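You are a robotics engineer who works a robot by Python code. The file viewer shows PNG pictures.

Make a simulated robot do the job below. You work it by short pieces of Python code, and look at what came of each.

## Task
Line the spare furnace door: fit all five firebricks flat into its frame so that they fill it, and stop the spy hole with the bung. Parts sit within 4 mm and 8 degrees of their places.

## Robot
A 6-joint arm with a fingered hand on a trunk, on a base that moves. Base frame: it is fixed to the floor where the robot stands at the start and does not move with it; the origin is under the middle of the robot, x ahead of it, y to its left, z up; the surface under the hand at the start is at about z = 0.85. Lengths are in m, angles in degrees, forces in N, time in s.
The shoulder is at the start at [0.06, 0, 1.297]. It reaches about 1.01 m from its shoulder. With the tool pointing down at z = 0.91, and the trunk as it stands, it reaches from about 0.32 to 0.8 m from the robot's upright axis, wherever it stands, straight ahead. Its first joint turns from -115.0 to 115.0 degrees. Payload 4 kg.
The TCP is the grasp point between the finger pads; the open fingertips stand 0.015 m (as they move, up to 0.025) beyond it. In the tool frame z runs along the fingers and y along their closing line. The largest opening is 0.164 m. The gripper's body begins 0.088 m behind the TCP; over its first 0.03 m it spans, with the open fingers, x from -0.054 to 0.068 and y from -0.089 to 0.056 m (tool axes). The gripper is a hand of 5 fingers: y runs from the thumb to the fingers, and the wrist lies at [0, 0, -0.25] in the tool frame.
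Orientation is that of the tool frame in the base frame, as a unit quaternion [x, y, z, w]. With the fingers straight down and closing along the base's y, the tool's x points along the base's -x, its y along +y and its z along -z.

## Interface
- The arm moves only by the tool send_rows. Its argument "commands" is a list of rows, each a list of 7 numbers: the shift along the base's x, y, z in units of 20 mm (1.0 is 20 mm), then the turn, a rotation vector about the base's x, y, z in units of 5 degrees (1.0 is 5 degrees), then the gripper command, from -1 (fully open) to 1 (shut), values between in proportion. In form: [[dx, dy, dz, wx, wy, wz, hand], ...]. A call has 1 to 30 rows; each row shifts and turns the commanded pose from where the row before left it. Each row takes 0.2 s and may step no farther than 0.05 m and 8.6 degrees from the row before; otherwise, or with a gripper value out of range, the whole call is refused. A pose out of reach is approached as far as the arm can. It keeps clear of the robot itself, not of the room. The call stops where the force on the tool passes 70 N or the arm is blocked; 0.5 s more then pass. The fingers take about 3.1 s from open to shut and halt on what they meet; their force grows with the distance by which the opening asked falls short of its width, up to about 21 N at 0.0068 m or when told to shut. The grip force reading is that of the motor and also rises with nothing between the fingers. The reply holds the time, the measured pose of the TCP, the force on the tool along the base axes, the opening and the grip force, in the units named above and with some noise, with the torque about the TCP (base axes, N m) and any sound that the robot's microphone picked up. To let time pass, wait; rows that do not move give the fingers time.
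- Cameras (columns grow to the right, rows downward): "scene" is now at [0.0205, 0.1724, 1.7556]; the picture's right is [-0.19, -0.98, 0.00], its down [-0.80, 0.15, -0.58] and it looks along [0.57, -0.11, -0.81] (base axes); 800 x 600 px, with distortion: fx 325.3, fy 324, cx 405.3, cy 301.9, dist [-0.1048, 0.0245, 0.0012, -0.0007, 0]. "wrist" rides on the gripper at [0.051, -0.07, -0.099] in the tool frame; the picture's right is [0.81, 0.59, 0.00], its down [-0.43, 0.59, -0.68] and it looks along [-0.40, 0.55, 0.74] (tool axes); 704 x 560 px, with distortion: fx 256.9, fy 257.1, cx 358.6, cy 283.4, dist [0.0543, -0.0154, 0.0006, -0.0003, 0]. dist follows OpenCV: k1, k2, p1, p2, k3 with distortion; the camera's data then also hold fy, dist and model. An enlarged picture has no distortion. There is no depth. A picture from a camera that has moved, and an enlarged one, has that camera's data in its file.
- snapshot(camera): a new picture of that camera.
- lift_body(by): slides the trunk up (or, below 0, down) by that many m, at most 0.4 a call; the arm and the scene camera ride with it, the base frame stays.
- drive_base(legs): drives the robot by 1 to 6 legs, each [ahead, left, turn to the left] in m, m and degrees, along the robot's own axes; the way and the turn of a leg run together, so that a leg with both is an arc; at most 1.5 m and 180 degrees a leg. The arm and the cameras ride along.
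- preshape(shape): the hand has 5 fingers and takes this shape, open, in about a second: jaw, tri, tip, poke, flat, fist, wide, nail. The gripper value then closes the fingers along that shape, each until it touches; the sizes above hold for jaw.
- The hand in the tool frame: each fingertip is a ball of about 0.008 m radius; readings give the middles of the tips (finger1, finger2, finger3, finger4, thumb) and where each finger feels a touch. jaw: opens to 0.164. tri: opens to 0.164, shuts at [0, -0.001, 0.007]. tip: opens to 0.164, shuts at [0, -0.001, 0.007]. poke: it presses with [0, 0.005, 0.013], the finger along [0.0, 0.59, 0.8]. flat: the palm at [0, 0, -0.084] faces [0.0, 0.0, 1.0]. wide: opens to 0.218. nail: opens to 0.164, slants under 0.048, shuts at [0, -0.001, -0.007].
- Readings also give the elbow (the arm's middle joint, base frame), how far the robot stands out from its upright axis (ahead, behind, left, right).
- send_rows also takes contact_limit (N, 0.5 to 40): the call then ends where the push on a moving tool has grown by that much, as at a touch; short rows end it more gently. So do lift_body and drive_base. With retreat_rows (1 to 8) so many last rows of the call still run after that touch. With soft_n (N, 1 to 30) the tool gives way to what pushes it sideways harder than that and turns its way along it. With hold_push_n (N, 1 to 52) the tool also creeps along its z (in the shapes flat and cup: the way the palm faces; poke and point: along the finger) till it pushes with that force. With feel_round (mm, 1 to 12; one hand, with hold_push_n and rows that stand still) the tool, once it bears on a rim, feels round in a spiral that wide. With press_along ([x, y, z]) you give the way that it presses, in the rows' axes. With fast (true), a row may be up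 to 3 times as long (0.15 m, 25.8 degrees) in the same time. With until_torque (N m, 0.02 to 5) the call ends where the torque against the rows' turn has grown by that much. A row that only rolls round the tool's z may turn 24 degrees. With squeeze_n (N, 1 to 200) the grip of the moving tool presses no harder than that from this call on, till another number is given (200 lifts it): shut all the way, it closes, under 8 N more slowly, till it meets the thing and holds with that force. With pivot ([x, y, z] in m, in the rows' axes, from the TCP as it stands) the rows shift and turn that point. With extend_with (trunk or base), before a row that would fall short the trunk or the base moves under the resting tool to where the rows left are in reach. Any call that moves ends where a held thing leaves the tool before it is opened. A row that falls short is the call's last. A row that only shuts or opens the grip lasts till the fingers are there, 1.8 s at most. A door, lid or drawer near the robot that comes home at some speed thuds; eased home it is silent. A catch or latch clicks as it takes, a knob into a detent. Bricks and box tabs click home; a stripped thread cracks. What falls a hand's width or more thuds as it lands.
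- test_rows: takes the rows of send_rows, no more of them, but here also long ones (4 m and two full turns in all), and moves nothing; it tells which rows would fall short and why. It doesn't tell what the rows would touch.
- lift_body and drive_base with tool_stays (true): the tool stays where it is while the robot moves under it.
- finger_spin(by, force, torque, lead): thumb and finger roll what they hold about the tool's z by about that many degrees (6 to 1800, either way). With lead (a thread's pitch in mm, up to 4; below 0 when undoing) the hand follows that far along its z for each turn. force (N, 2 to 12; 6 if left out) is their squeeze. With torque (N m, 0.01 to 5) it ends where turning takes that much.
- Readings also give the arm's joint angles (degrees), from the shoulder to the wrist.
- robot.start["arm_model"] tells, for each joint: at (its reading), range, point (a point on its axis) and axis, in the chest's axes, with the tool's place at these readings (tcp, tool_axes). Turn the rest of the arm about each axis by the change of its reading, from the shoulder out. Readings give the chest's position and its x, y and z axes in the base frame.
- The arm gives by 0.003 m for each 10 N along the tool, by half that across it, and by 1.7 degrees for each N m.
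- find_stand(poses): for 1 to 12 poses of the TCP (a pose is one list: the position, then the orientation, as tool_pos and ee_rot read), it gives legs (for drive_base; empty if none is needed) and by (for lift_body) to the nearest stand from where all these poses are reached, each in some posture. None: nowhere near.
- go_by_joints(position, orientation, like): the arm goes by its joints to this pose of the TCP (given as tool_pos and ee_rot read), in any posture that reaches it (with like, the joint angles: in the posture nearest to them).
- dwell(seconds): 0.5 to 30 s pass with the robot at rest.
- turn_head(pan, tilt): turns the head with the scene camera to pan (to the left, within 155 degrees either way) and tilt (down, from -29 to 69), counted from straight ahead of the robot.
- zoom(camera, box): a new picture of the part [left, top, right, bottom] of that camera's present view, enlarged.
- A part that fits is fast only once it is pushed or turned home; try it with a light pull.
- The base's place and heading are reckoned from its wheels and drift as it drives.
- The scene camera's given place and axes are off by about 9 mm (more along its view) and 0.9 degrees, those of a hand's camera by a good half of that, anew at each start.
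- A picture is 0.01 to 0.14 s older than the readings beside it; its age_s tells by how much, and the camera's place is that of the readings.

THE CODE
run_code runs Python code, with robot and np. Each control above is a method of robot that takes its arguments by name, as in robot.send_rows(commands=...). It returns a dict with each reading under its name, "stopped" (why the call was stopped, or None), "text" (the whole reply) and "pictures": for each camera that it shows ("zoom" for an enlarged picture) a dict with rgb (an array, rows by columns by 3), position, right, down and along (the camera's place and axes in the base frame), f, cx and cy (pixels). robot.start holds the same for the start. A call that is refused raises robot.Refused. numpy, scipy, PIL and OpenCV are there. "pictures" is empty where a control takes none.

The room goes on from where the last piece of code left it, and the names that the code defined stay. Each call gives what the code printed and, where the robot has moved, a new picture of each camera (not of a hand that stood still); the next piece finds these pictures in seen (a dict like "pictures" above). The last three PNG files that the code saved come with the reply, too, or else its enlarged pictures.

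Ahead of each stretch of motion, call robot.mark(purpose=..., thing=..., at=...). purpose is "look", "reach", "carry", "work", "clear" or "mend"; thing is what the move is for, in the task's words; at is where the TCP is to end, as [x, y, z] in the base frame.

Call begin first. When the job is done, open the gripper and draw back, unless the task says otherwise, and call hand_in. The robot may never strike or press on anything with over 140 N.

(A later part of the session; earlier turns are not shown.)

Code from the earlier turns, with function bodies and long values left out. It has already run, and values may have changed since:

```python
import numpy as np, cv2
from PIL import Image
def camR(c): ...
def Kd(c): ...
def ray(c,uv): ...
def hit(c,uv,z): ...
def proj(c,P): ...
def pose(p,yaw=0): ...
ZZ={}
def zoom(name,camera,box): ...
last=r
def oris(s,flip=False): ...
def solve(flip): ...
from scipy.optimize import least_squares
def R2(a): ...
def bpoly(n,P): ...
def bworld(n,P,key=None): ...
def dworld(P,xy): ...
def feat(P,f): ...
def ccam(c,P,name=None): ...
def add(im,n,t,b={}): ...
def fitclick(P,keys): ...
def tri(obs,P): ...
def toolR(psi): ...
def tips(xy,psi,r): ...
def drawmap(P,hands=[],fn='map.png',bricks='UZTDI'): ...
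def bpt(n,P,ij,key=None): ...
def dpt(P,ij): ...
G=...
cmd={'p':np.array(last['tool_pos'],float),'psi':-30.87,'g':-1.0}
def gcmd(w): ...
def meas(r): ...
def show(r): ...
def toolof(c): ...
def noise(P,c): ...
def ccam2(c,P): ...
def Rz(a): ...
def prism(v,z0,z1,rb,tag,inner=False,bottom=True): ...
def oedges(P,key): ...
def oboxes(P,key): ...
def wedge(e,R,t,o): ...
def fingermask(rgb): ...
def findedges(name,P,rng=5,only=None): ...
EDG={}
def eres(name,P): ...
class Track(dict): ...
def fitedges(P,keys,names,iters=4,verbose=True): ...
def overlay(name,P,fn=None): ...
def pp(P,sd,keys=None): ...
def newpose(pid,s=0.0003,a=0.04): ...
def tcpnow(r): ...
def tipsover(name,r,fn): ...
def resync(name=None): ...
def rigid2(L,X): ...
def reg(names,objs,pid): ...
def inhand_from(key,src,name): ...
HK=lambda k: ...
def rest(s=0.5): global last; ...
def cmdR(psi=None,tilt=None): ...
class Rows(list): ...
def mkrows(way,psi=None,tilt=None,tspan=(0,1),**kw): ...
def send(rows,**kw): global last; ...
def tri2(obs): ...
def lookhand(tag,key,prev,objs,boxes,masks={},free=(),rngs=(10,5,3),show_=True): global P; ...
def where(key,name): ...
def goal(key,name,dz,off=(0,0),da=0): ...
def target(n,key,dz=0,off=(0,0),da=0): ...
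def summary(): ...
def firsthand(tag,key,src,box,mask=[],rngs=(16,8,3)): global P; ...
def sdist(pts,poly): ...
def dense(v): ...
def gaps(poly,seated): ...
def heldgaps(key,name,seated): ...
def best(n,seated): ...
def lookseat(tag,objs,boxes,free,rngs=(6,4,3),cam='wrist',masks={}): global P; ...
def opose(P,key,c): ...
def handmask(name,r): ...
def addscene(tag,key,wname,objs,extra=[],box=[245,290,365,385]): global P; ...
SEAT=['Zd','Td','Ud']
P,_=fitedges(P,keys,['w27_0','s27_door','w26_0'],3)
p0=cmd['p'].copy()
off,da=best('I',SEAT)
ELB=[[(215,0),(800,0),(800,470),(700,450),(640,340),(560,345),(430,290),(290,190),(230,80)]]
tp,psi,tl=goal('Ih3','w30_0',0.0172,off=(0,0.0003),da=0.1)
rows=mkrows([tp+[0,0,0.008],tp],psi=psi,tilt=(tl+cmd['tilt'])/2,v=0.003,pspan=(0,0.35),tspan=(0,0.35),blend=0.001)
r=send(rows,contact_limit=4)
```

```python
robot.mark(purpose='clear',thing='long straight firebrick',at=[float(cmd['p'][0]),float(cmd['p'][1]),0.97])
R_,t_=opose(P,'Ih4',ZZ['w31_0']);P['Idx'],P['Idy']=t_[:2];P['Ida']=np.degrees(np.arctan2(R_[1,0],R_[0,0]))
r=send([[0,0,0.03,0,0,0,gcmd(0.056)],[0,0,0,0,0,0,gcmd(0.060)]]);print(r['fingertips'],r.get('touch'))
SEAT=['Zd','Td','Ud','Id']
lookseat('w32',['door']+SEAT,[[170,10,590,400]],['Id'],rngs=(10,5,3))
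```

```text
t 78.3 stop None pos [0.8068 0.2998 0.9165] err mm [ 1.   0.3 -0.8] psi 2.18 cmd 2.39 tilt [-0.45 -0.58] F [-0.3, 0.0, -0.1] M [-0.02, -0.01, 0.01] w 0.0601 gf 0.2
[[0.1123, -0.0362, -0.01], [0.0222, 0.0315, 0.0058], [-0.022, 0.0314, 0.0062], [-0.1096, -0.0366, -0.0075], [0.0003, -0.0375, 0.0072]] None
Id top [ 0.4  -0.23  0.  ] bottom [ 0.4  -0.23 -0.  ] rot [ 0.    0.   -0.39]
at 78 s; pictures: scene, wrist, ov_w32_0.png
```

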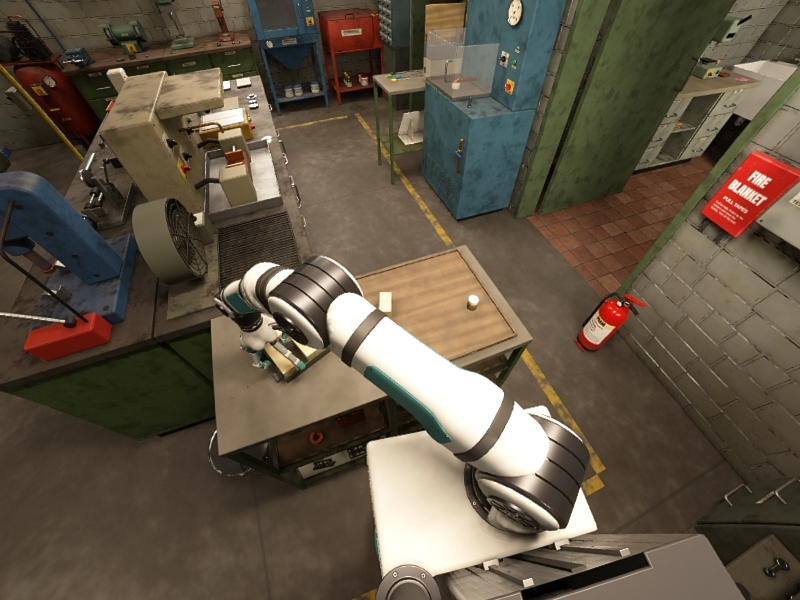

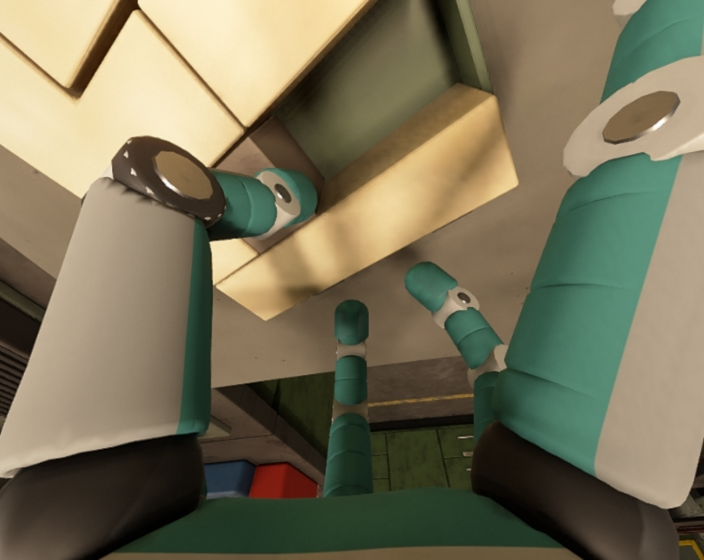

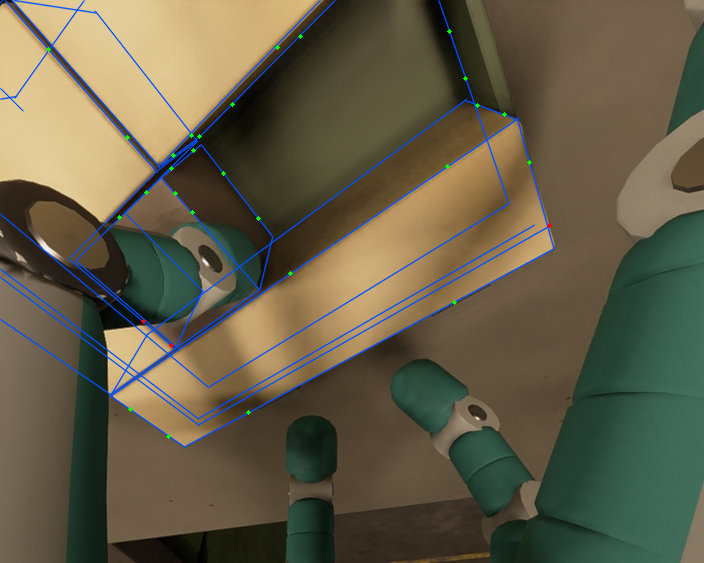

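```python
G['D']=((1,3.565),-90,0.041)
xy=bpt('D',P,G['D'][0]);psi=P['Da'];print(xy,psi)
p0=cmd['p'].copy()
rows=mkrows([[p0[0],p0[1],0.965],[xy[0],xy[1],0.965],[xy[0],xy[1],0.927]],psi=psi,tilt=[0,0,0],w=0.066,v=0.045,wv=8.3,pspan=(0.1,0.9),gspan=(0.15,0.7),tspan=(0.15,0.7),blend=0.028)
print(len(rows),robot.test_rows(commands=list(rows))['text'].split('\n')[0])
robot.mark(purpose='reach',thing='short firebrick',at=[float(xy[0]),float(xy[1]),0.904])
r=send(rows);print(r['joint angles'],r['fingertips'])
zoom('w33_0','wrist',[200,60,540,380]);zoom('s33_door','scene',[245,290,365,385])
OB=['door']+SEAT+['D']
reg(['w33_0'],['D'],'w33');reg(['s33_door'],OB,'s33')
overlay('w33_0',P);Image.fromarray(ZZ['s33_door']['rgb']).save('s33.png')
```

```text
[ 0.7318 -0.0666] -41.48522492335907
13 every row is in reach
t 81.3 stop None pos [ 0.7313 -0.065   0.9264] err mm [-0.5  1.6 -0.6] psi -41.33 cmd -41.49 tilt [-0.54  0.2 ] F [0.6, -0.2, -0.4] M [0.0, 0.03, -0.01] w 0.0661 gf 0.0
[-11.7, 56.4, 0.0, 83.0, 0.1, 41.0, -68.0] [[0.1124, -0.0375, -0.0105], [0.0241, 0.0326, 0.0065], [-0.0244, 0.0324, 0.0071], [-0.1134, -0.035, -0.0114], [-0.0002, -0.0408, 0.0072]]
at 81 s; pictures: scene, wrist, ov_w33_0.png, s33.png
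```

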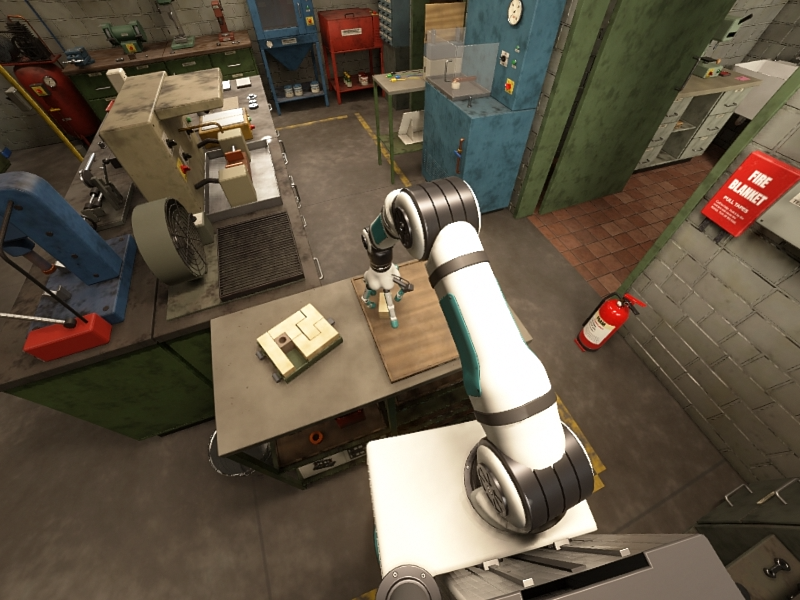

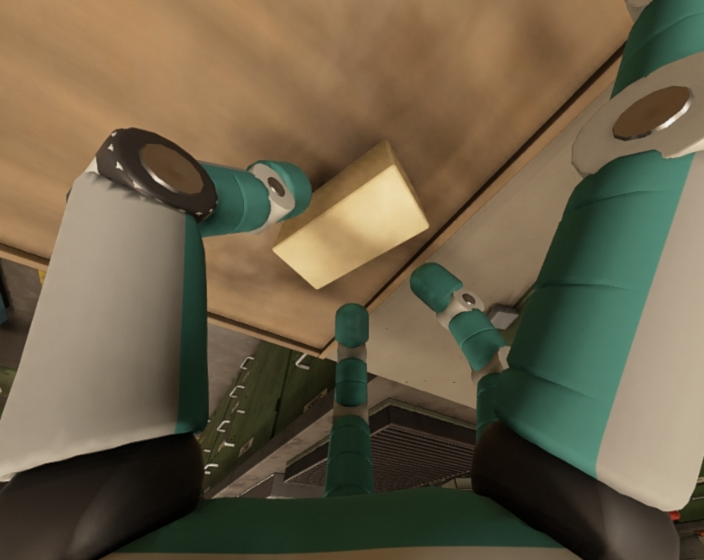

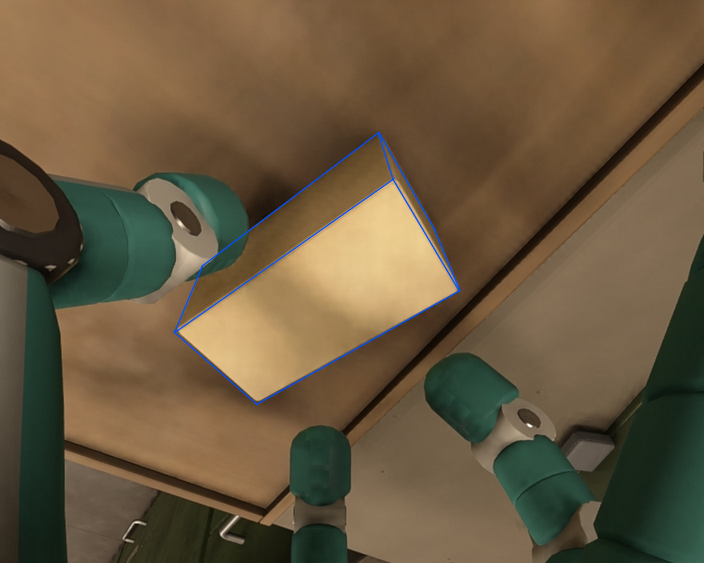

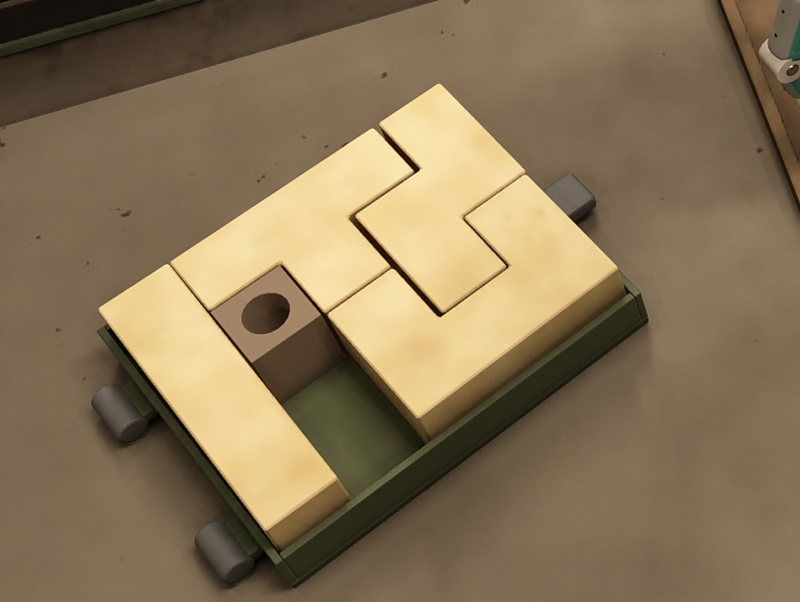

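```python
for n in ('w33_0','s33_door'): EDG[n]=findedges(n,P,4)
keys=['w33n'+a for a in 'xyzabc']+['s33n'+a for a in 'xyzabc']+[k+a for k in ('Ud','Id') for a in 'xya']
P,_=fitedges(P,keys,['w33_0','s33_door','s27_door','w26_0','w29_0','w30_0','w31_0','w32_0'],3)
for k in SEAT: where(k,'s33_door')
off,da=best('D',SEAT)
r=send(mkrows([[xy[0],xy[1],0.915],[xy[0],xy[1],0.904]],v=0.008,blend=0.004),contact_limit=6)
if not r['stopped']:
    r=send([[0,0,0,0,0,0,gcmd(0.028)]])
    print(r['fingertips'],r.get('touch'))
    firsthand('w34','Dh','D',[230,100,490,340])
```

```text
n 368 median |r| 0.53 >3: 20
Zd top [ 0.38 -1.36  0.  ] bottom [ 0.38 -1.36 -0.  ] rot [0.   0.   0.12]
Td top [-0.05  0.34  0.  ] bottom [-0.05  0.34 -0.  ] rot [0.   0.   0.29]
Ud top [ 1.07 -0.76  0.  ] bottom [ 1.07 -0.76 -0.  ] rot [0.   0.   0.71]
Id top [ 0.33 -0.21  0.  ] bottom [ 0.33 -0.21 -0.  ] rot [ 0.    0.   -0.46]
best [-0.16 -0.21  0.  ] {'wall': np.float64(1.52), 'spy': np.float64(1.58), 'Zd': np.float64(42.63), 'Td': np.float64(1.79), 'Ud': np.float64(1.49), 'Id': np.float64(1.43)}
t 82.7 stop None pos [ 0.7313 -0.0665  0.9044] err mm [-0.5  0.1  0.4] psi -41.33 cmd -41.49 tilt [-0.54  0.2 ] F [0.7, 0.1, 0.0] M [0.0, 0.03, -0.03] w 0.0661 gf 0.0
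t 84.2 stop None pos [ 0.7312 -0.0665  0.9042] err mm [-0.6  0.1  0.2] psi -41.33 cmd -41.49 tilt [-0.54  0.2 ] F [0.2, 0.1, -0.3] M [0.04, 0.02, 0.01] w 0.043 gf 20.3
[[0.1009, -0.0327, -0.0014], [0.0134, 0.0221, 0.0056], [-0.0142, 0.0223, 0.0042], [-0.1012, -0.0321, -0.0007], [0.0003, -0.0261, 0.0049]] [None, [0.0144, 0.0166, 0.0047], [-0.0143, 0.0173, 0.0047], None, [-0.0004, -0.0213, 0.0048]]
Dhx=0.1±0.2  Dhy=-3.1±0.1  Dhz=-1.8±0.2  Dha=0.13±0.21  Dhu=0.95±0.37  Dhv=-0.52±0.27
8 1.5
at 84 s; pictures: scene, wrist, ov_w34_0.png
```

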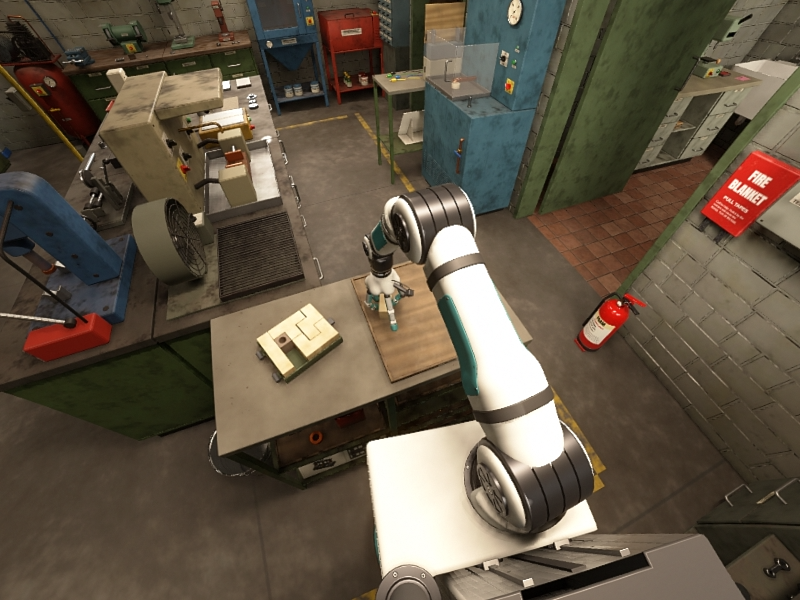

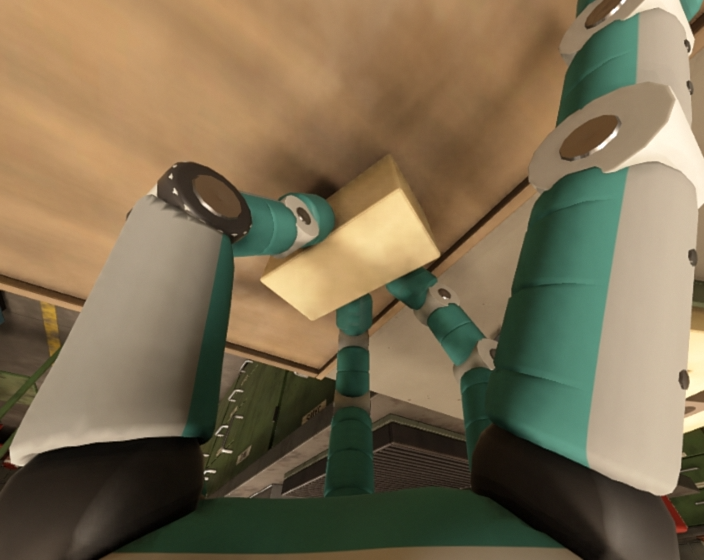

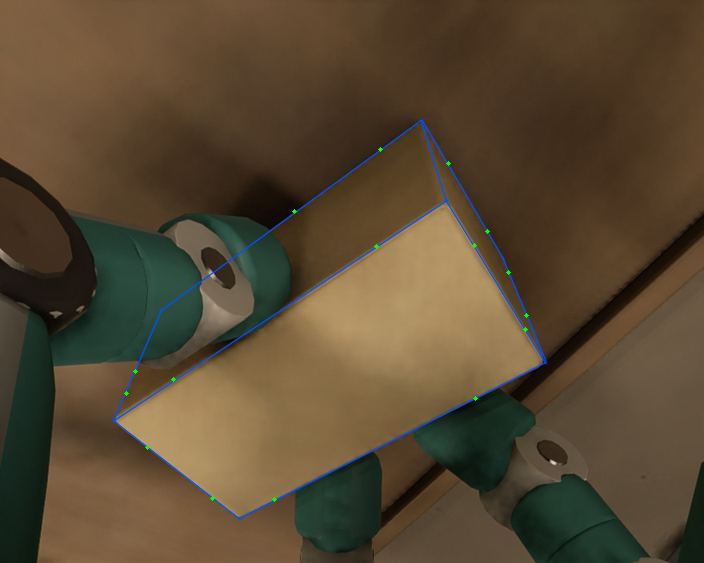

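```python
tp,psi=target('D','Dh',0.052,off=off+[-0.001,0.0008],da=da);print(tp,psi)
p0=cmd['p'].copy()
rows=mkrows([[p0[0],p0[1],0.982],[tp[0],tp[1],0.982],tp],psi=psi,v=0.04,pspan=(0.15,0.85),blend=0.03)
print(len(rows),robot.test_rows(commands=list(rows))['text'].split('\n')[0])
robot.mark(purpose='carry',thing='short firebrick',at=[float(tp[0]),float(tp[1]),float(tp[2]-0.036)])
r=send(rows);print(r['fingertips'])
N=lookhand('w35','Dh2','Dh',['door']+SEAT,[[180,20,550,380]],{},rngs=(10,5,3))
ELB2=[[(380,0),(800,0),(800,480),(700,470),(560,380),(400,250),(340,120)]]
addscene('s35','Dh2','w35_0',['door']+SEAT,box=[235,290,355,385],extra=ELB);heldgaps('Dh2','w35_0',SEAT)
```

```text
[0.7677 0.2573 0.951 ] 1.6562921220200337
13 every row is in reach
t 87.2 stop None pos [0.7684 0.2574 0.9493] err mm [ 0.7  0.1 -1.7] psi 1.72 cmd 1.66 tilt [-0.58  0.22] F [0.9, -0.5, -2.1] M [-0.02, 0.01, 0.03] w 0.042 gf 20.7
[[0.0884, -0.0294, 0.0047], [0.0153, 0.0211, 0.0053], [-0.0153, 0.0206, 0.0045], [-0.0894, -0.0299, 0.0054], [0.0007, -0.0268, 0.006]]
n 52 median |r| 1.85 >3: 20
n 54 median |r| 0.89 >3: 11
n 60 median |r| 0.68 >3: 6
Dh2x=0.1±0.1  Dh2y=-4.1±0.2  Dh2z=-1.2±0.2  Dh2a=-0.10±0.20  Dh2u=1.04±0.41  Dh2v=-0.51±0.27  w35nx=0.9±0.2  w35ny=0.9±0.2  w35nz=0.4±0.2  w35na=0.02±0.07  w35nb=-0.02±0.07  w35nc=0.02±0.05
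Dh2 top [ 1.33  0.39 49.99] bottom [ 1.23  1.53 50.  ] rot [ 1.46  0.13 -0.3 ]
Dh2 top [ 1.36  0.35 50.07] bottom [ 1.19  1.42 50.08] rot [ 1.37  0.21 -0.26]
gaps at the bottom {'wall': np.float64(2.79), 'spy': np.float64(0.15), 'Zd': np.float64(44.09), 'Td': np.float64(2.54), 'Ud': np.float64(2.96), 'Id': np.float64(-0.04)}
at 87 s; pictures: scene, wrist, ov_w35_0.png, ov_s35_door.png
```

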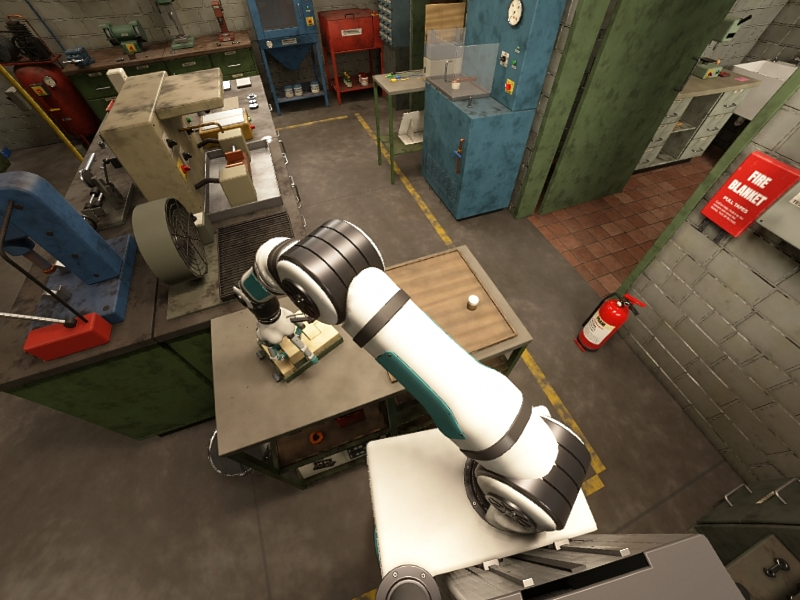

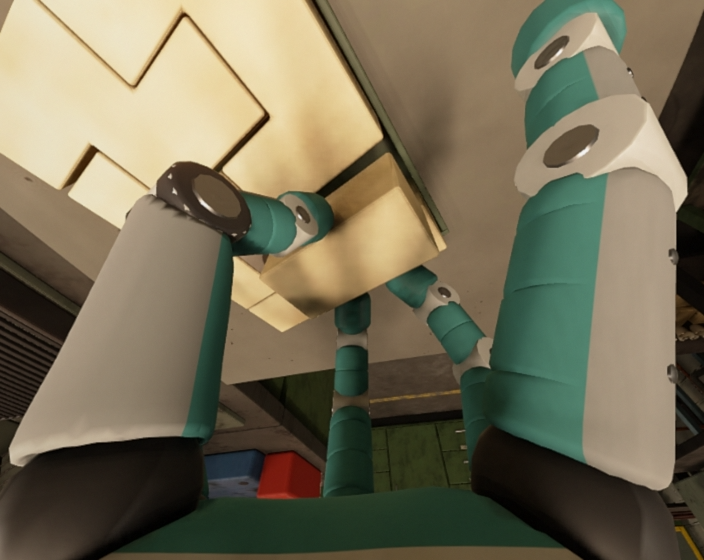

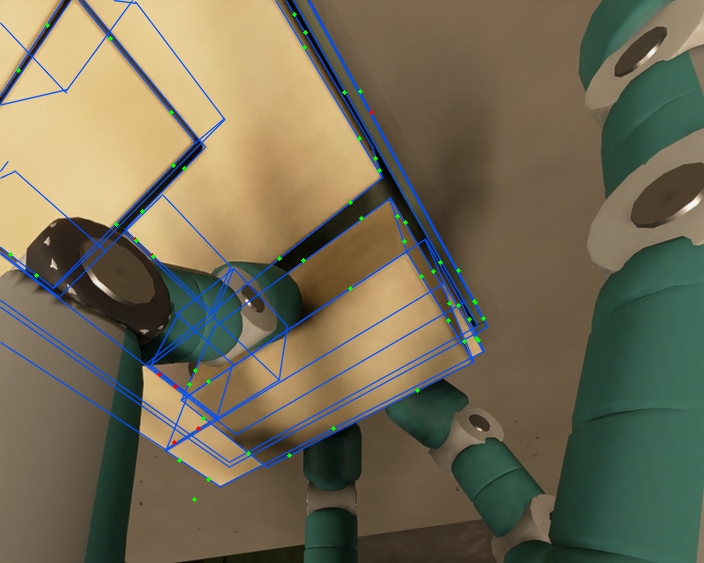

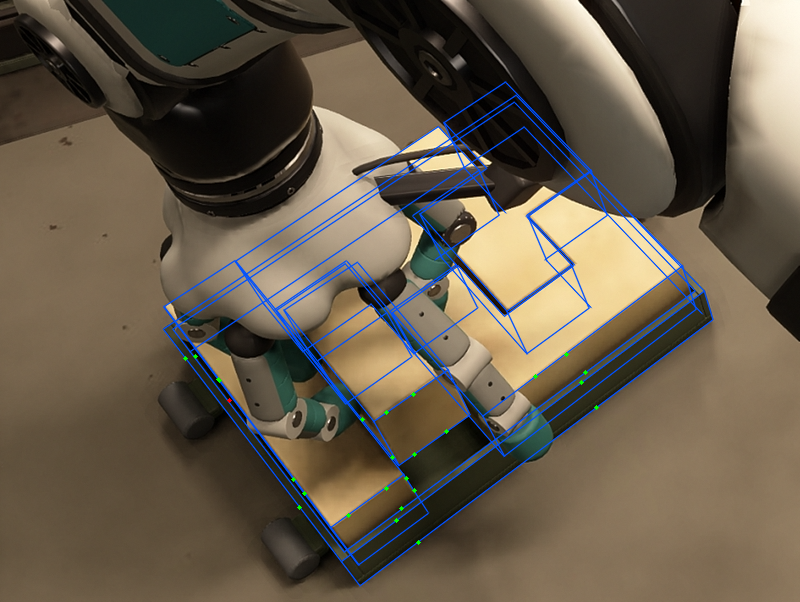

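```python
P['Dh2u']-=0.35
tp,psi,tl=goal('Dh2','w35_0',0.028,off=(-0.0005,-0.0002),da=0);print(tp,psi,tl)
rows=mkrows([tp+[0,0,0.021],tp],psi=psi,tilt=tl,v=0.004,pspan=(0,0.25),tspan=(0,0.25),blend=0.0012)
r=send(rows,contact_limit=4)
N=lookhand('w36','Dh3','Dh2',['door']+SEAT,[[180,20,550,380]],{},rngs=(6,4,3))
addscene('s36','Dh3','w36_0',['door']+SEAT,box=[235,290,355,385],extra=ELB2);heldgaps('Dh3','w36_0',SEAT)
```

```text
[0.7659 0.2567 0.9289] 1.9115905715127257 [-1.0175 -0.2082  0.    ]
t 89.0 stop None pos [0.7675 0.2565 0.9288] err mm [ 1.6 -0.2 -0.1] psi 1.61 cmd 1.91 tilt [-0.33 -0.92] F [-0.6, -0.3, -1.0] M [-0.01, 0.01, 0.04] w 0.042 gf 20.4
n 46 median |r| 1.24 >3: 8
n 52 median |r| 1.05 >3: 8
n 52 median |r| 0.93 >3: 2
Dh3x=0.1±0.1  Dh3y=-4.3±0.2  Dh3z=-1.1±0.2  Dh3a=0.08±0.22  Dh3u=1.25±0.60  Dh3v=-0.78±0.27  w36nx=0.3±0.2  w36ny=1.6±0.2  w36nz=0.2±0.2  w36na=0.01±0.08  w36nb=-0.01±0.07  w36nc=-0.04±0.05
Dh3 top [-1.53 -0.46 28.89] bottom [-1.19 -0.05 28.9 ] rot [ 0.52 -0.43 -0.03]
Dh3 top [-1.51 -0.5  28.93] bottom [-1.21  0.03 28.93] rot [ 0.68 -0.38 -0.03]
gaps at the bottom {'wall': np.float64(0.46), 'spy': np.float64(2.62), 'Zd': np.float64(42.86), 'Td': np.float64(2.81), 'Ud': np.float64(1.73), 'Id': np.float64(1.22)}
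at 89 s; pictures: scene, wrist, ov_w36_0.png, ov_s36_door.png
```

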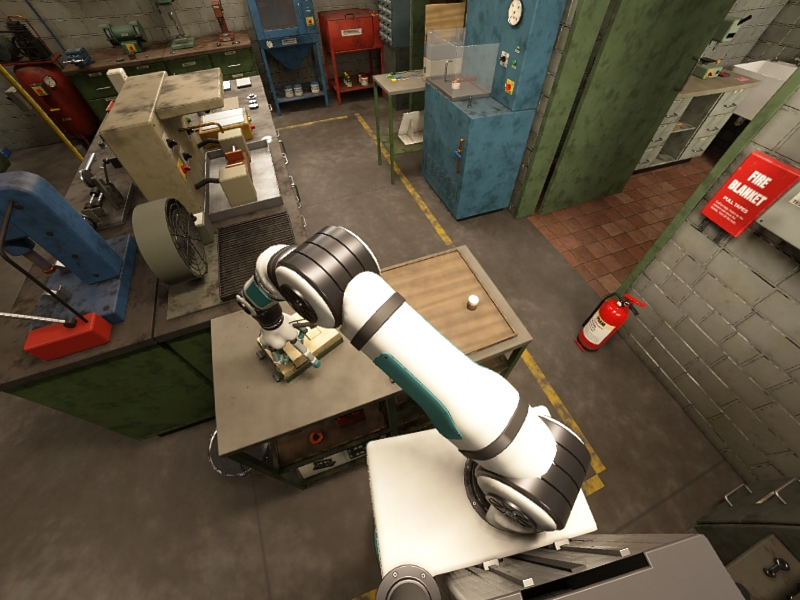

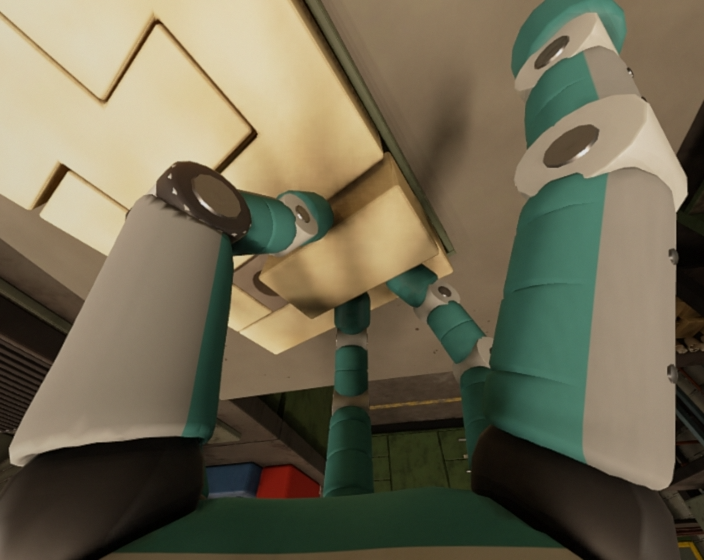

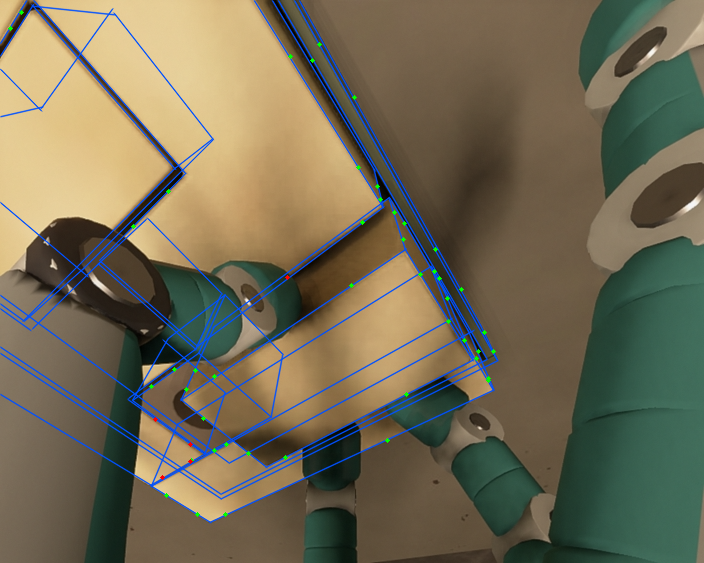

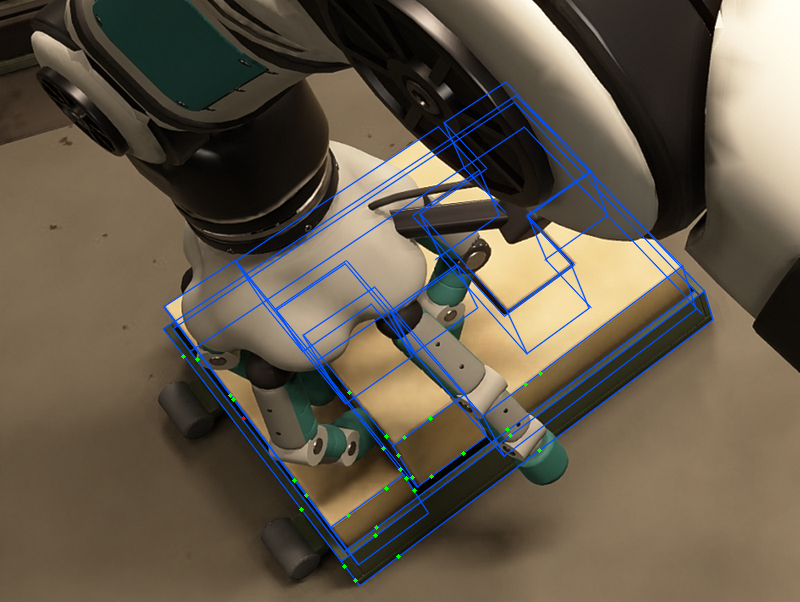

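```python
tp=cmd['p']+[0.0013,0,-(0.0289-0.0165)]
r=send(mkrows([tp+[0,0,0.0095],tp],v=0.003,blend=0.001),contact_limit=4);print(r.get('touch'))
N=lookhand('w37','Dh4','Dh3',['door']+SEAT,[[180,20,550,380]],{},rngs=(6,4,3),show_=False)
addscene('s37','Dh4','w37_0',['door']+SEAT,box=[235,290,355,385],extra=ELB2);heldgaps('Dh4','w37_0',SEAT)
```

```text
t 90.5 stop None pos [0.7675 0.2566 0.916 ] err mm [ 0.3 -0.1 -0.5] psi 1.61 cmd 1.91 tilt [-0.33 -0.92] F [0.9, -0.4, -0.6] M [0.05, -0.02, -0.01] w 0.0416 gf 21.3
[None, [0.0157, 0.0162, 0.0057], [-0.0149, 0.016, 0.0073], None, [-0.0001, -0.0225, 0.0066]]
n 36 median |r| 0.9 >3: 3
n 46 median |r| 0.63 >3: 3
n 50 median |r| 0.74 >3: 3
Dh4x=0.1±0.1  Dh4y=-4.5±0.2  Dh4z=-1.3±0.3  Dh4a=-0.28±0.24  Dh4u=0.62±0.60  Dh4v=-0.24±0.33  w37nx=1.5±0.2  w37ny=1.1±0.2  w37nz=0.0±0.2  w37na=-0.04±0.08  w37nb=-0.02±0.07  w37nc=0.02±0.05
Dh4 top [-0.36 -0.34 16.23] bottom [-0.41 -0.5  16.23] rot [-0.2   0.07 -0.42]
Dh4 top [-0.38 -0.48 16.46] bottom [-0.59 -0.98 16.46] rot [-0.64  0.26 -0.35]
gaps at the bottom {'wall': np.float64(0.98), 'spy': np.float64(1.9), 'Zd': np.float64(41.63), 'Td': np.float64(1.98), 'Ud': np.float64(0.49), 'Id': np.float64(2.44)}
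at 91 s; pictures: scene, wrist, ov_s37_door.png
```

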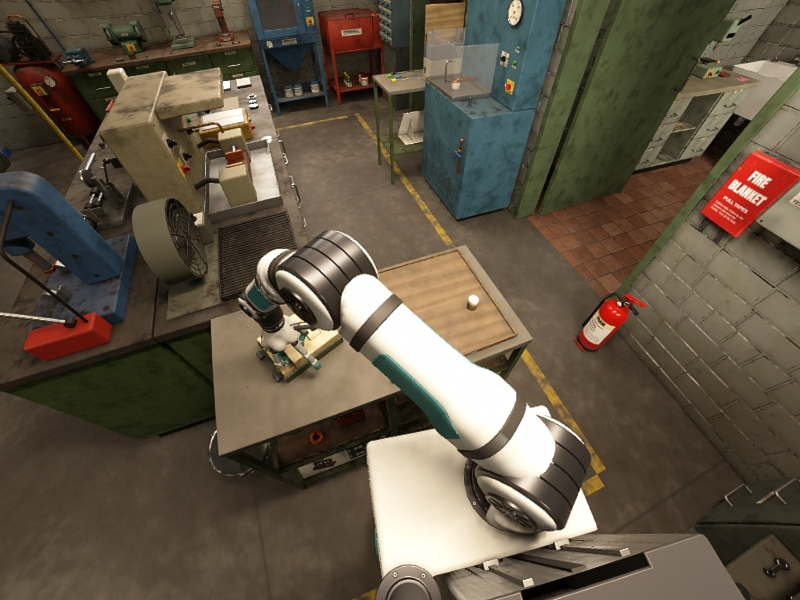

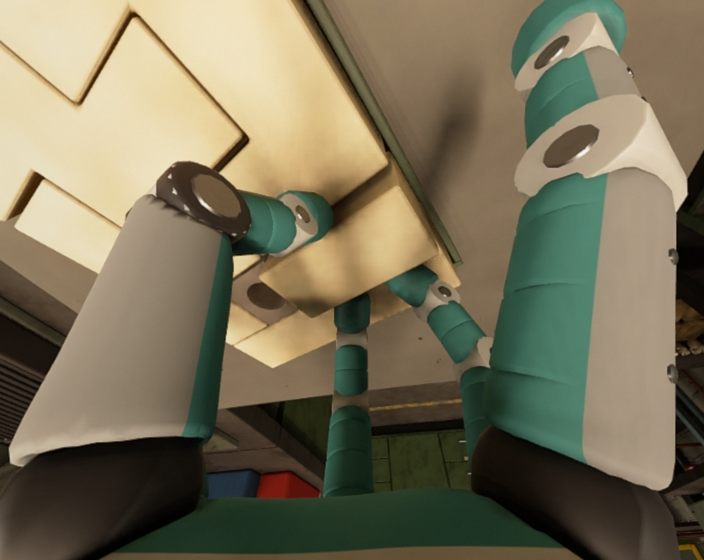

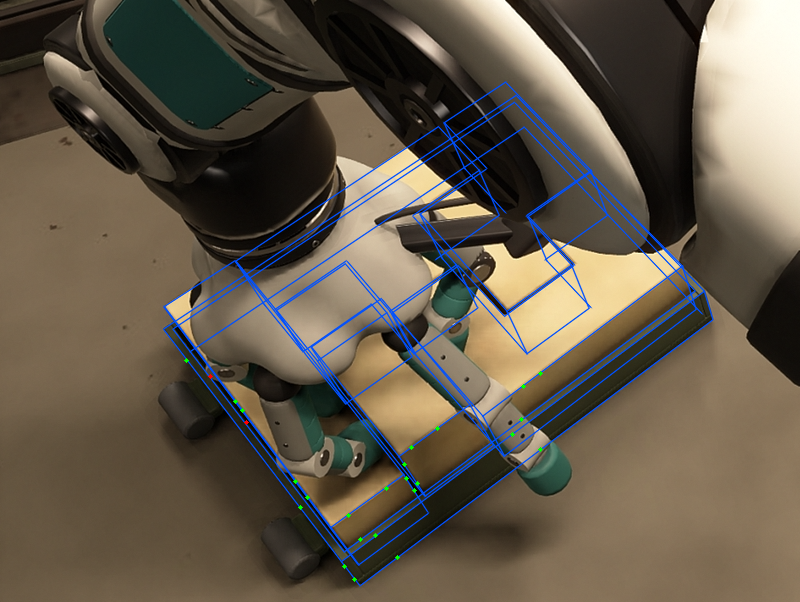

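```python
robot.mark(purpose='clear',thing='short firebrick',at=[float(cmd['p'][0]),float(cmd['p'][1]),0.96])
R_,t_=opose(P,'Dh4',ZZ['w37_0']);P['Ddx'],P['Ddy']=t_[:2];P['Dda']=np.degrees(np.arctan2(R_[1,0],R_[0,0]))
r=send([[0,0,0.03,0,0,0,gcmd(0.056)],[0,0,0,0,0,0,gcmd(0.060)]]);print(r['fingertips'],r.get('touch'))
SEAT=['Zd','Td','Ud','Id','Dd']
lookseat('w38',['door']+SEAT,[[180,20,550,380]],['Dd'],rngs=(6,4,3))
zoom('s38_J','scene',[450,280,500,322]);Image.fromarray(ZZ['s38_J']['rgb']).save('s38.png')
```

```text
t 92.2 stop None pos [0.7672 0.257  0.919 ] err mm [0.  0.3 1.9] psi 1.61 cmd 1.91 tilt [-0.33 -0.92] F [0.0, -0.6, 2.5] M [0.05, -0.02, -0.02] w 0.0593 gf 0.0
[[0.1111, -0.0364, -0.0093], [0.0214, 0.0297, 0.007], [-0.0231, 0.0326, 0.0061], [-0.1108, -0.0356, -0.0084], [-0.0003, -0.0381, 0.0077]] [None, [0.0173, 0.0317, 0.0159], None, None, None]
Dd top [-1.1  -0.96  0.  ] bottom [-1.1  -0.96 -0.  ] rot [ 0.    0.   -0.21]
at 92 s; pictures: scene, wrist, ov_w38_0.png, s38.png
```

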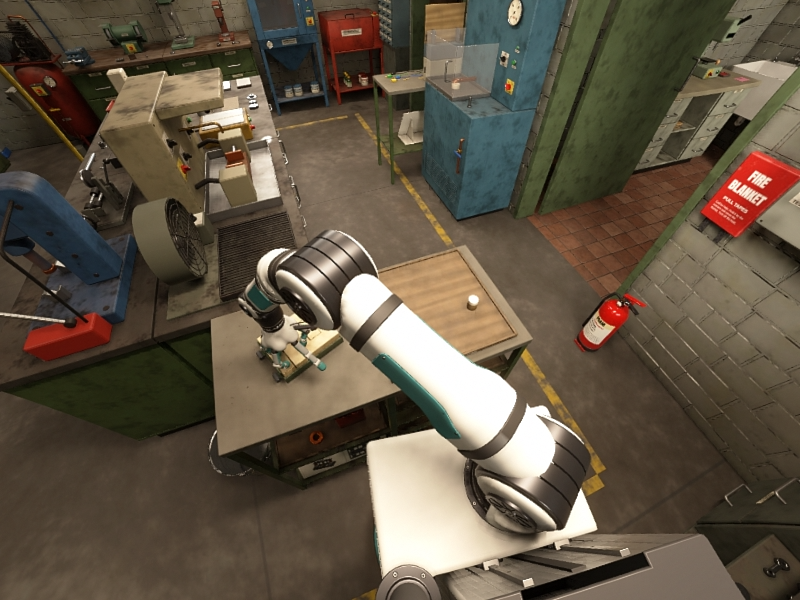

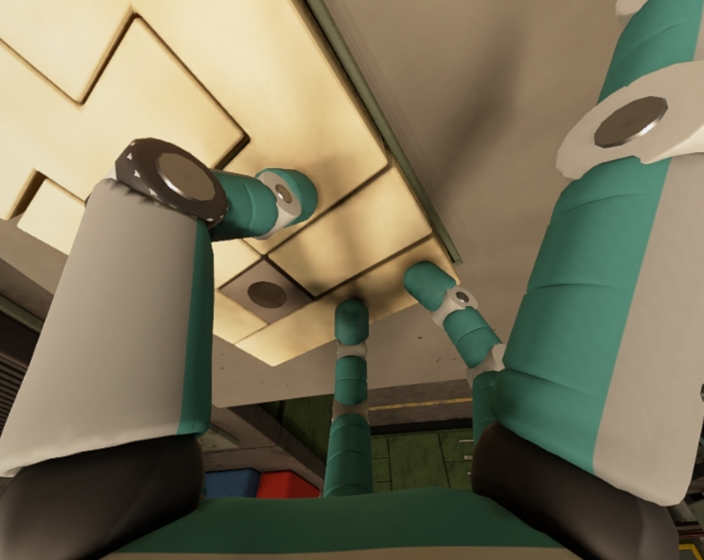

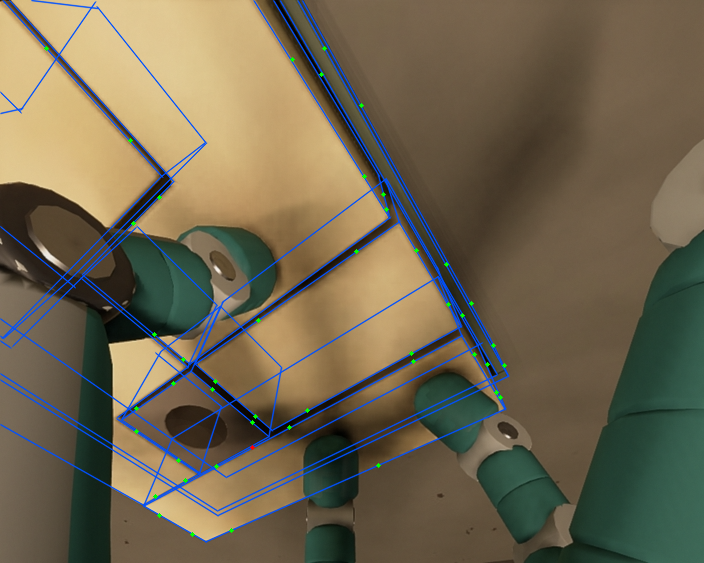

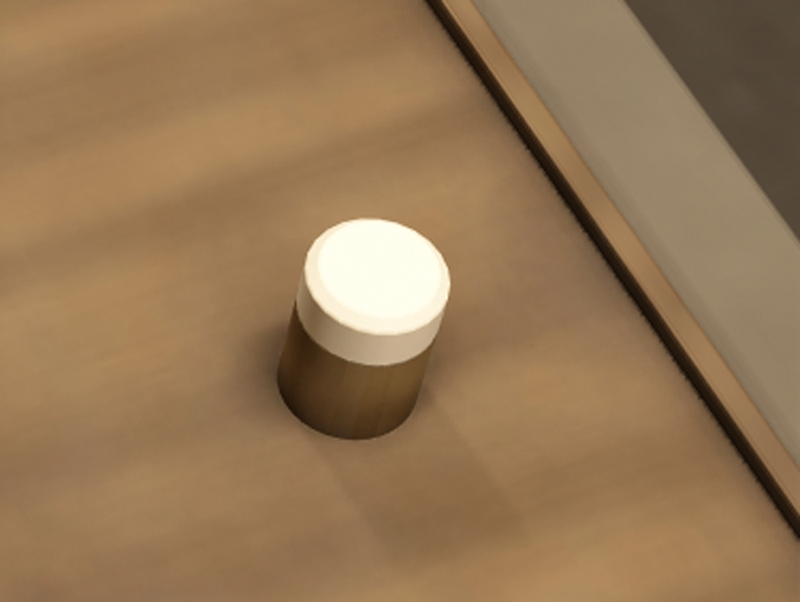

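```python
ZZ['s38_J']['pid']=None
ARC={'s38_J':{'base':[(278,375),(290,410),(320,432),(355,440),(390,432),(412,408)],'hb':[(297,315),(315,345),(345,362),(378,366),(410,359),(432,343)],
'ch':[(305,275),(315,302),(345,326),(383,335),(420,327),(444,305),(451,285)],'top':[(317,265),(330,295),(355,313),(383,319),(415,311),(440,280),(430,247),(400,226),(365,219),(332,235)]},
'w6_J':{'base':[(455,68),(520,82),(575,115),(608,145)],'hb':[(250,154),(330,166),(400,198),(460,241),(495,274)],'ch':[(125,204),(180,203),(238,217),(293,243),(350,277),(400,315),(430,347)],'top':[(90,255),(135,244),(180,249),(230,262),(285,288),(340,323),(385,365)]}}
ZZ['w6_J']['pid']=None
def fitJ():
    def res(x):
        cx,cy,R,Rt_,zt,zc,zh,Rs,ex,ey=x;out=[]
        for n,a in ARC.items():
            c=ccam2(ZZ[n],P);e=np.array([ex,ey]) if n[0]=='w' else np.zeros(2)
            for k,pts in a.items():
                z,rr={'base':(0.8602,Rs),'hb':(zh,R),'ch':(zc,R),'top':(zt,Rt_)}[k]
                out+=list((np.linalg.norm(hit(c,pts,z)[:,:2]-[cx,cy]-e,axis=1)-rr)/0.0003)
        return out+[ex/0.001,ey/0.001]
    s=least_squares(res,[0.543,-0.289,0.017,0.015,0.906,0.904,0.89,0.017,0,0],x_scale=0.001);print(np.round(s.x*1000,1),np.std(s.fun));return s.x
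JX=fitJ()
c=ccam2(ZZ['s33_door'],P);a=hit(c,[(242,318),(290,309),(262,292),(270,335)],P['zs'])[:,:2];print(np.linalg.norm(a-dworld(P,[P['sx'],P['sy']]),axis=1),dworld(P,[P['sx'],P['sy']]))
```

```text
[ 545.3 -291.6   17.1   14.4  906.6  903.7  890.9   16.7    1.4   -0.4] 0.6100700988207624
[0.011  0.0119 0.0126 0.0131] [0.8289 0.2556]
at 92 s; pictures: none, as the robot has not moved
```

```python
xy=JX[:2].copy();p0=cmd['p'].copy()
rows=mkrows([[p0[0],p0[1],0.965],[xy[0],xy[1],0.965],[xy[0],xy[1],0.93]],psi=-35,tilt=[0,0,0],w=0.060,v=0.045,wv=8.3,pspan=(0.1,0.9),gspan=(0.15,0.7),tspan=(0.15,0.7),blend=0.026)
print(len(rows),robot.test_rows(commands=list(rows))['text'].split('\n')[0])
robot.mark(purpose='reach',thing='bung',at=[float(xy[0]),float(xy[1]),0.906])
r=send(rows);print(r['joint angles'],r['fingertips'])
zoom('w39_0','wrist',[270,140,440,320]);zoom('s39_door','scene',[245,290,365,385])
def circ(name,C,R,im,axis=(0,0,1),col=(255,80,0)):
    c=ccam2(ZZ[name],P);a=np.array(axis,float);a/=np.linalg.norm(a);u=np.cross(a,[0,1,0]);u/=np.linalg.norm(u);v=np.cross(a,u);t=np.linspace(0,2*np.pi,90)[:,None]
    cv2.polylines(im,[(proj(c,np.array(C)+R*(np.cos(t)*u+np.sin(t)*v))*16).round().astype(np.int32)],True,col,1,cv2.LINE_AA,4)
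im=ZZ['w39_0']['rgb'][...,::-1].copy()
for z,R in ((JX[4],JX[3]),(JX[5],JX[2]),(JX[6],JX[2]),(0.8602,JX[7])): circ('w39_0',[JX[0],JX[1],z],R,im)
cv2.imwrite('j.png',im);Image.fromarray(ZZ['s39_door']['rgb']).save('s39.png')
```

```text
18 every row is in reach
t 96.9 stop None pos [ 0.5444 -0.2907  0.9299] err mm [-0.9  0.9 -0.1] psi -35.17 cmd -35.0 tilt [-0.51  0.28] F [0.0, -0.1, -0.9] M [0.01, -0.03, -0.01] w 0.0598 gf 0.0
[16.8, 52.4, 0.0, 90.9, -0.3, 37.1, -102.4] [[0.112, -0.0359, -0.0114], [0.0226, 0.0321, 0.0073], [-0.023, 0.0306, 0.0058], [-0.1117, -0.0365, -0.01], [-0.0003, -0.0381, 0.0077]]
at 97 s; pictures: scene, wrist, j.png, s39.png
```

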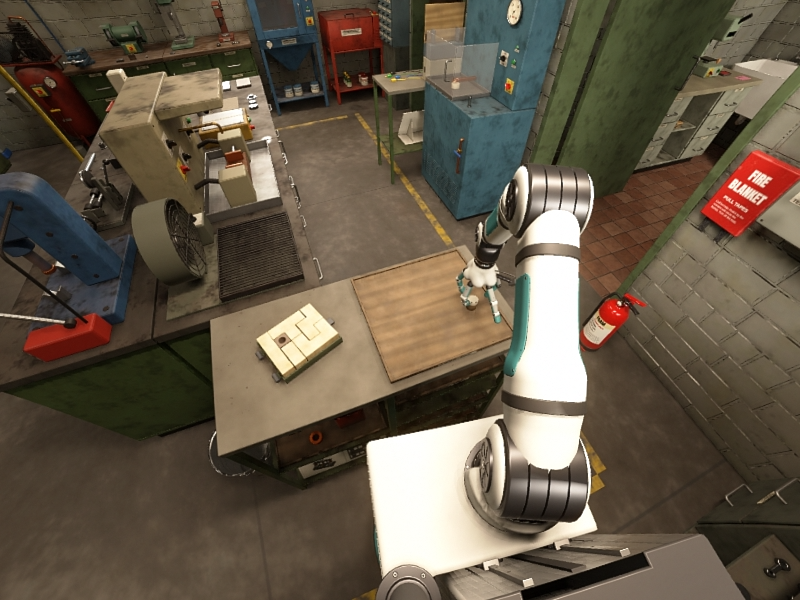

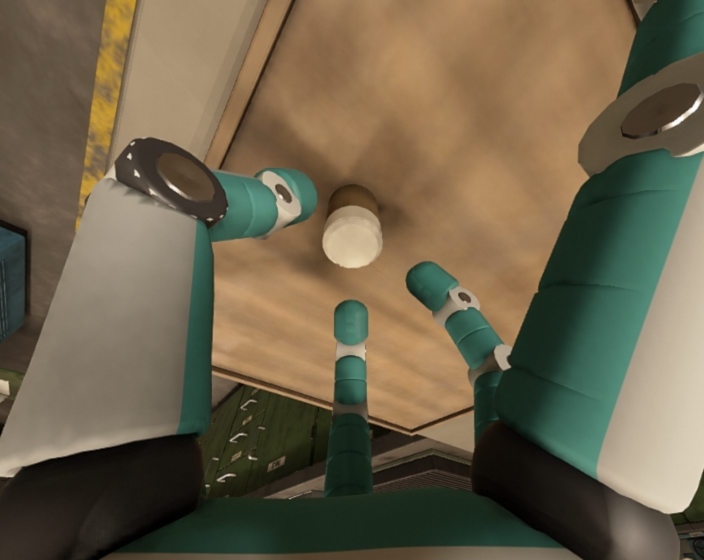

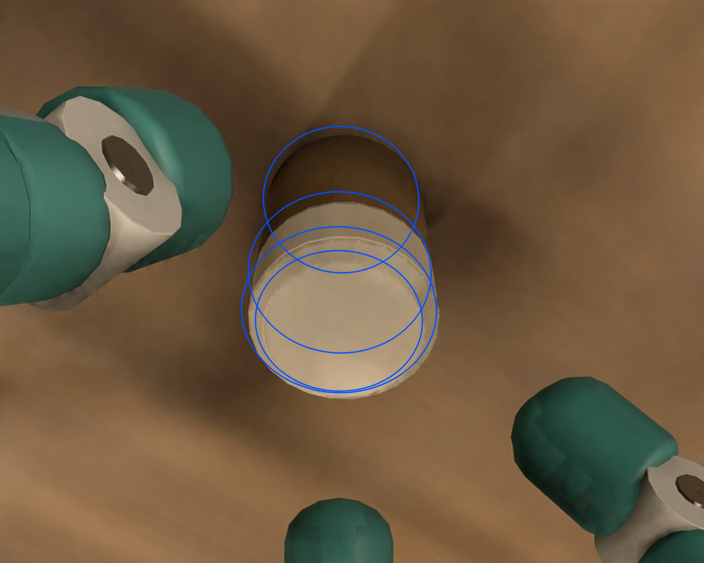

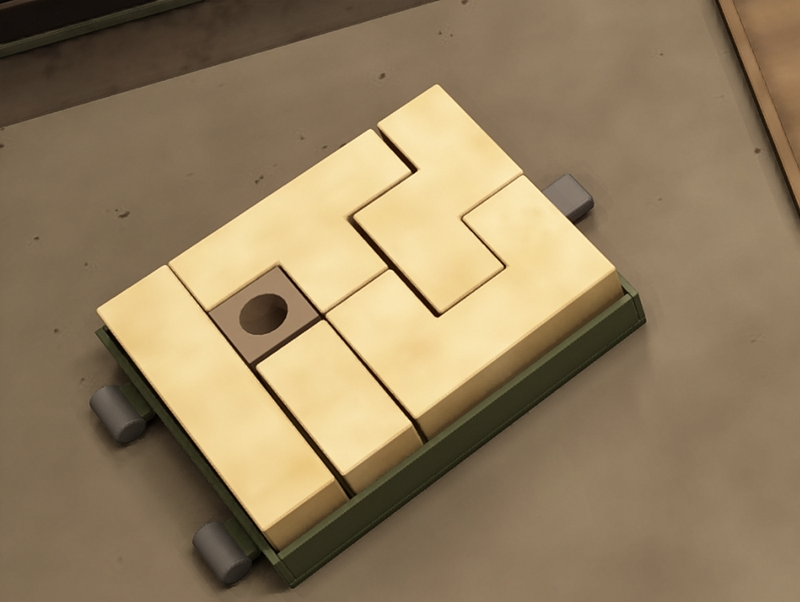

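```python
ZZ['w39_0']['pid']=None
ARC39={'base':[(340,135),(300,145),(275,170),(385,146),(410,170)],'hb':[(340,202),(300,211),(270,232),(385,212),(413,235)],'ch':[(340,236),(300,245),(270,265),(385,246),(415,266),(249,318),(439,318)]}
c=ccam2(ZZ['w39_0'],P)
def res(x):
    out=[]
    for k,pts in ARC39.items():
        z,rr={'base':(0.8602,JX[7]),'hb':(JX[6],JX[2]),'ch':(JX[5],JX[2])}[k]
        out+=list(np.linalg.norm(hit(c,pts,z)[:,:2]-x,axis=1)-rr)
    return np.array(out)*1000
s=least_squares(res,JX[:2],x_scale=0.001);print(s.x,np.round(s.fun,1));Rt,tt=toolof(ZZ['w39_0']);print(tt,cmd['p'])
xy=cmd['p'][:2]+(s.x-tt[:2]);z=cmd['p'][2]+(0.9055-(tt[2]+last['tool_pos'][2])/2);print(xy,z)
r=send(mkrows([[xy[0],xy[1],0.918],[xy[0],xy[1],z]],v=0.008,blend=0.004),contact_limit=5)
if not r['stopped']:
    r=send([[0,0,0,0,0,0,gcmd(0.022)]],squeeze_n=12)
    print(r['fingertips'],r.get('touch'))
    zoom('w40_0','wrist',[270,150,440,330]);zoom('s40_J','scene',[445,270,510,325])
```

```text
[ 0.5469 -0.2904] [ 0.   0.4  0.4  0.2  0.1 -0.1 -0.1  0.1 -0.2 -0.4  0.1 -0.1 -0.2 -0.1 -0.1 -0.6  0. ]
[ 0.5451 -0.2915  0.9288] [ 0.5453 -0.2916  0.93  ]
[ 0.547  -0.2905] 0.9061499835266427
t 98.3 stop None pos [ 0.5482 -0.2892  0.9048] err mm [ 1.2  1.3 -1.3] psi -35.17 cmd -35.0 tilt [-0.51  0.28] F [0.2, 0.6, -0.4] M [0.05, 0.02, -0.03] w 0.0598 gf 0.0
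t 99.8 stop None pos [ 0.5478 -0.2895  0.9051] err mm [ 0.8  1.  -1. ] psi -35.17 cmd -35.0 tilt [-0.51  0.28] F [-0.9, -0.4, -0.1] M [-0.02, 0.02, 0.02] w 0.0272 gf 11.6
[[0.1055, -0.035, -0.0036], [0.0135, 0.018, 0.0075], [-0.0131, 0.0184, 0.0066], [-0.1028, -0.0326, -0.0031], [-0.0008, -0.0216, 0.0078]] [None, [0.01, 0.0136, 0.0072], [-0.01, 0.0135, 0.0062], None, [0.0002, -0.0157, 0.0077]]
at 100 s; pictures: scene, wrist, 219_zoom.png, 220_zoom.png
```

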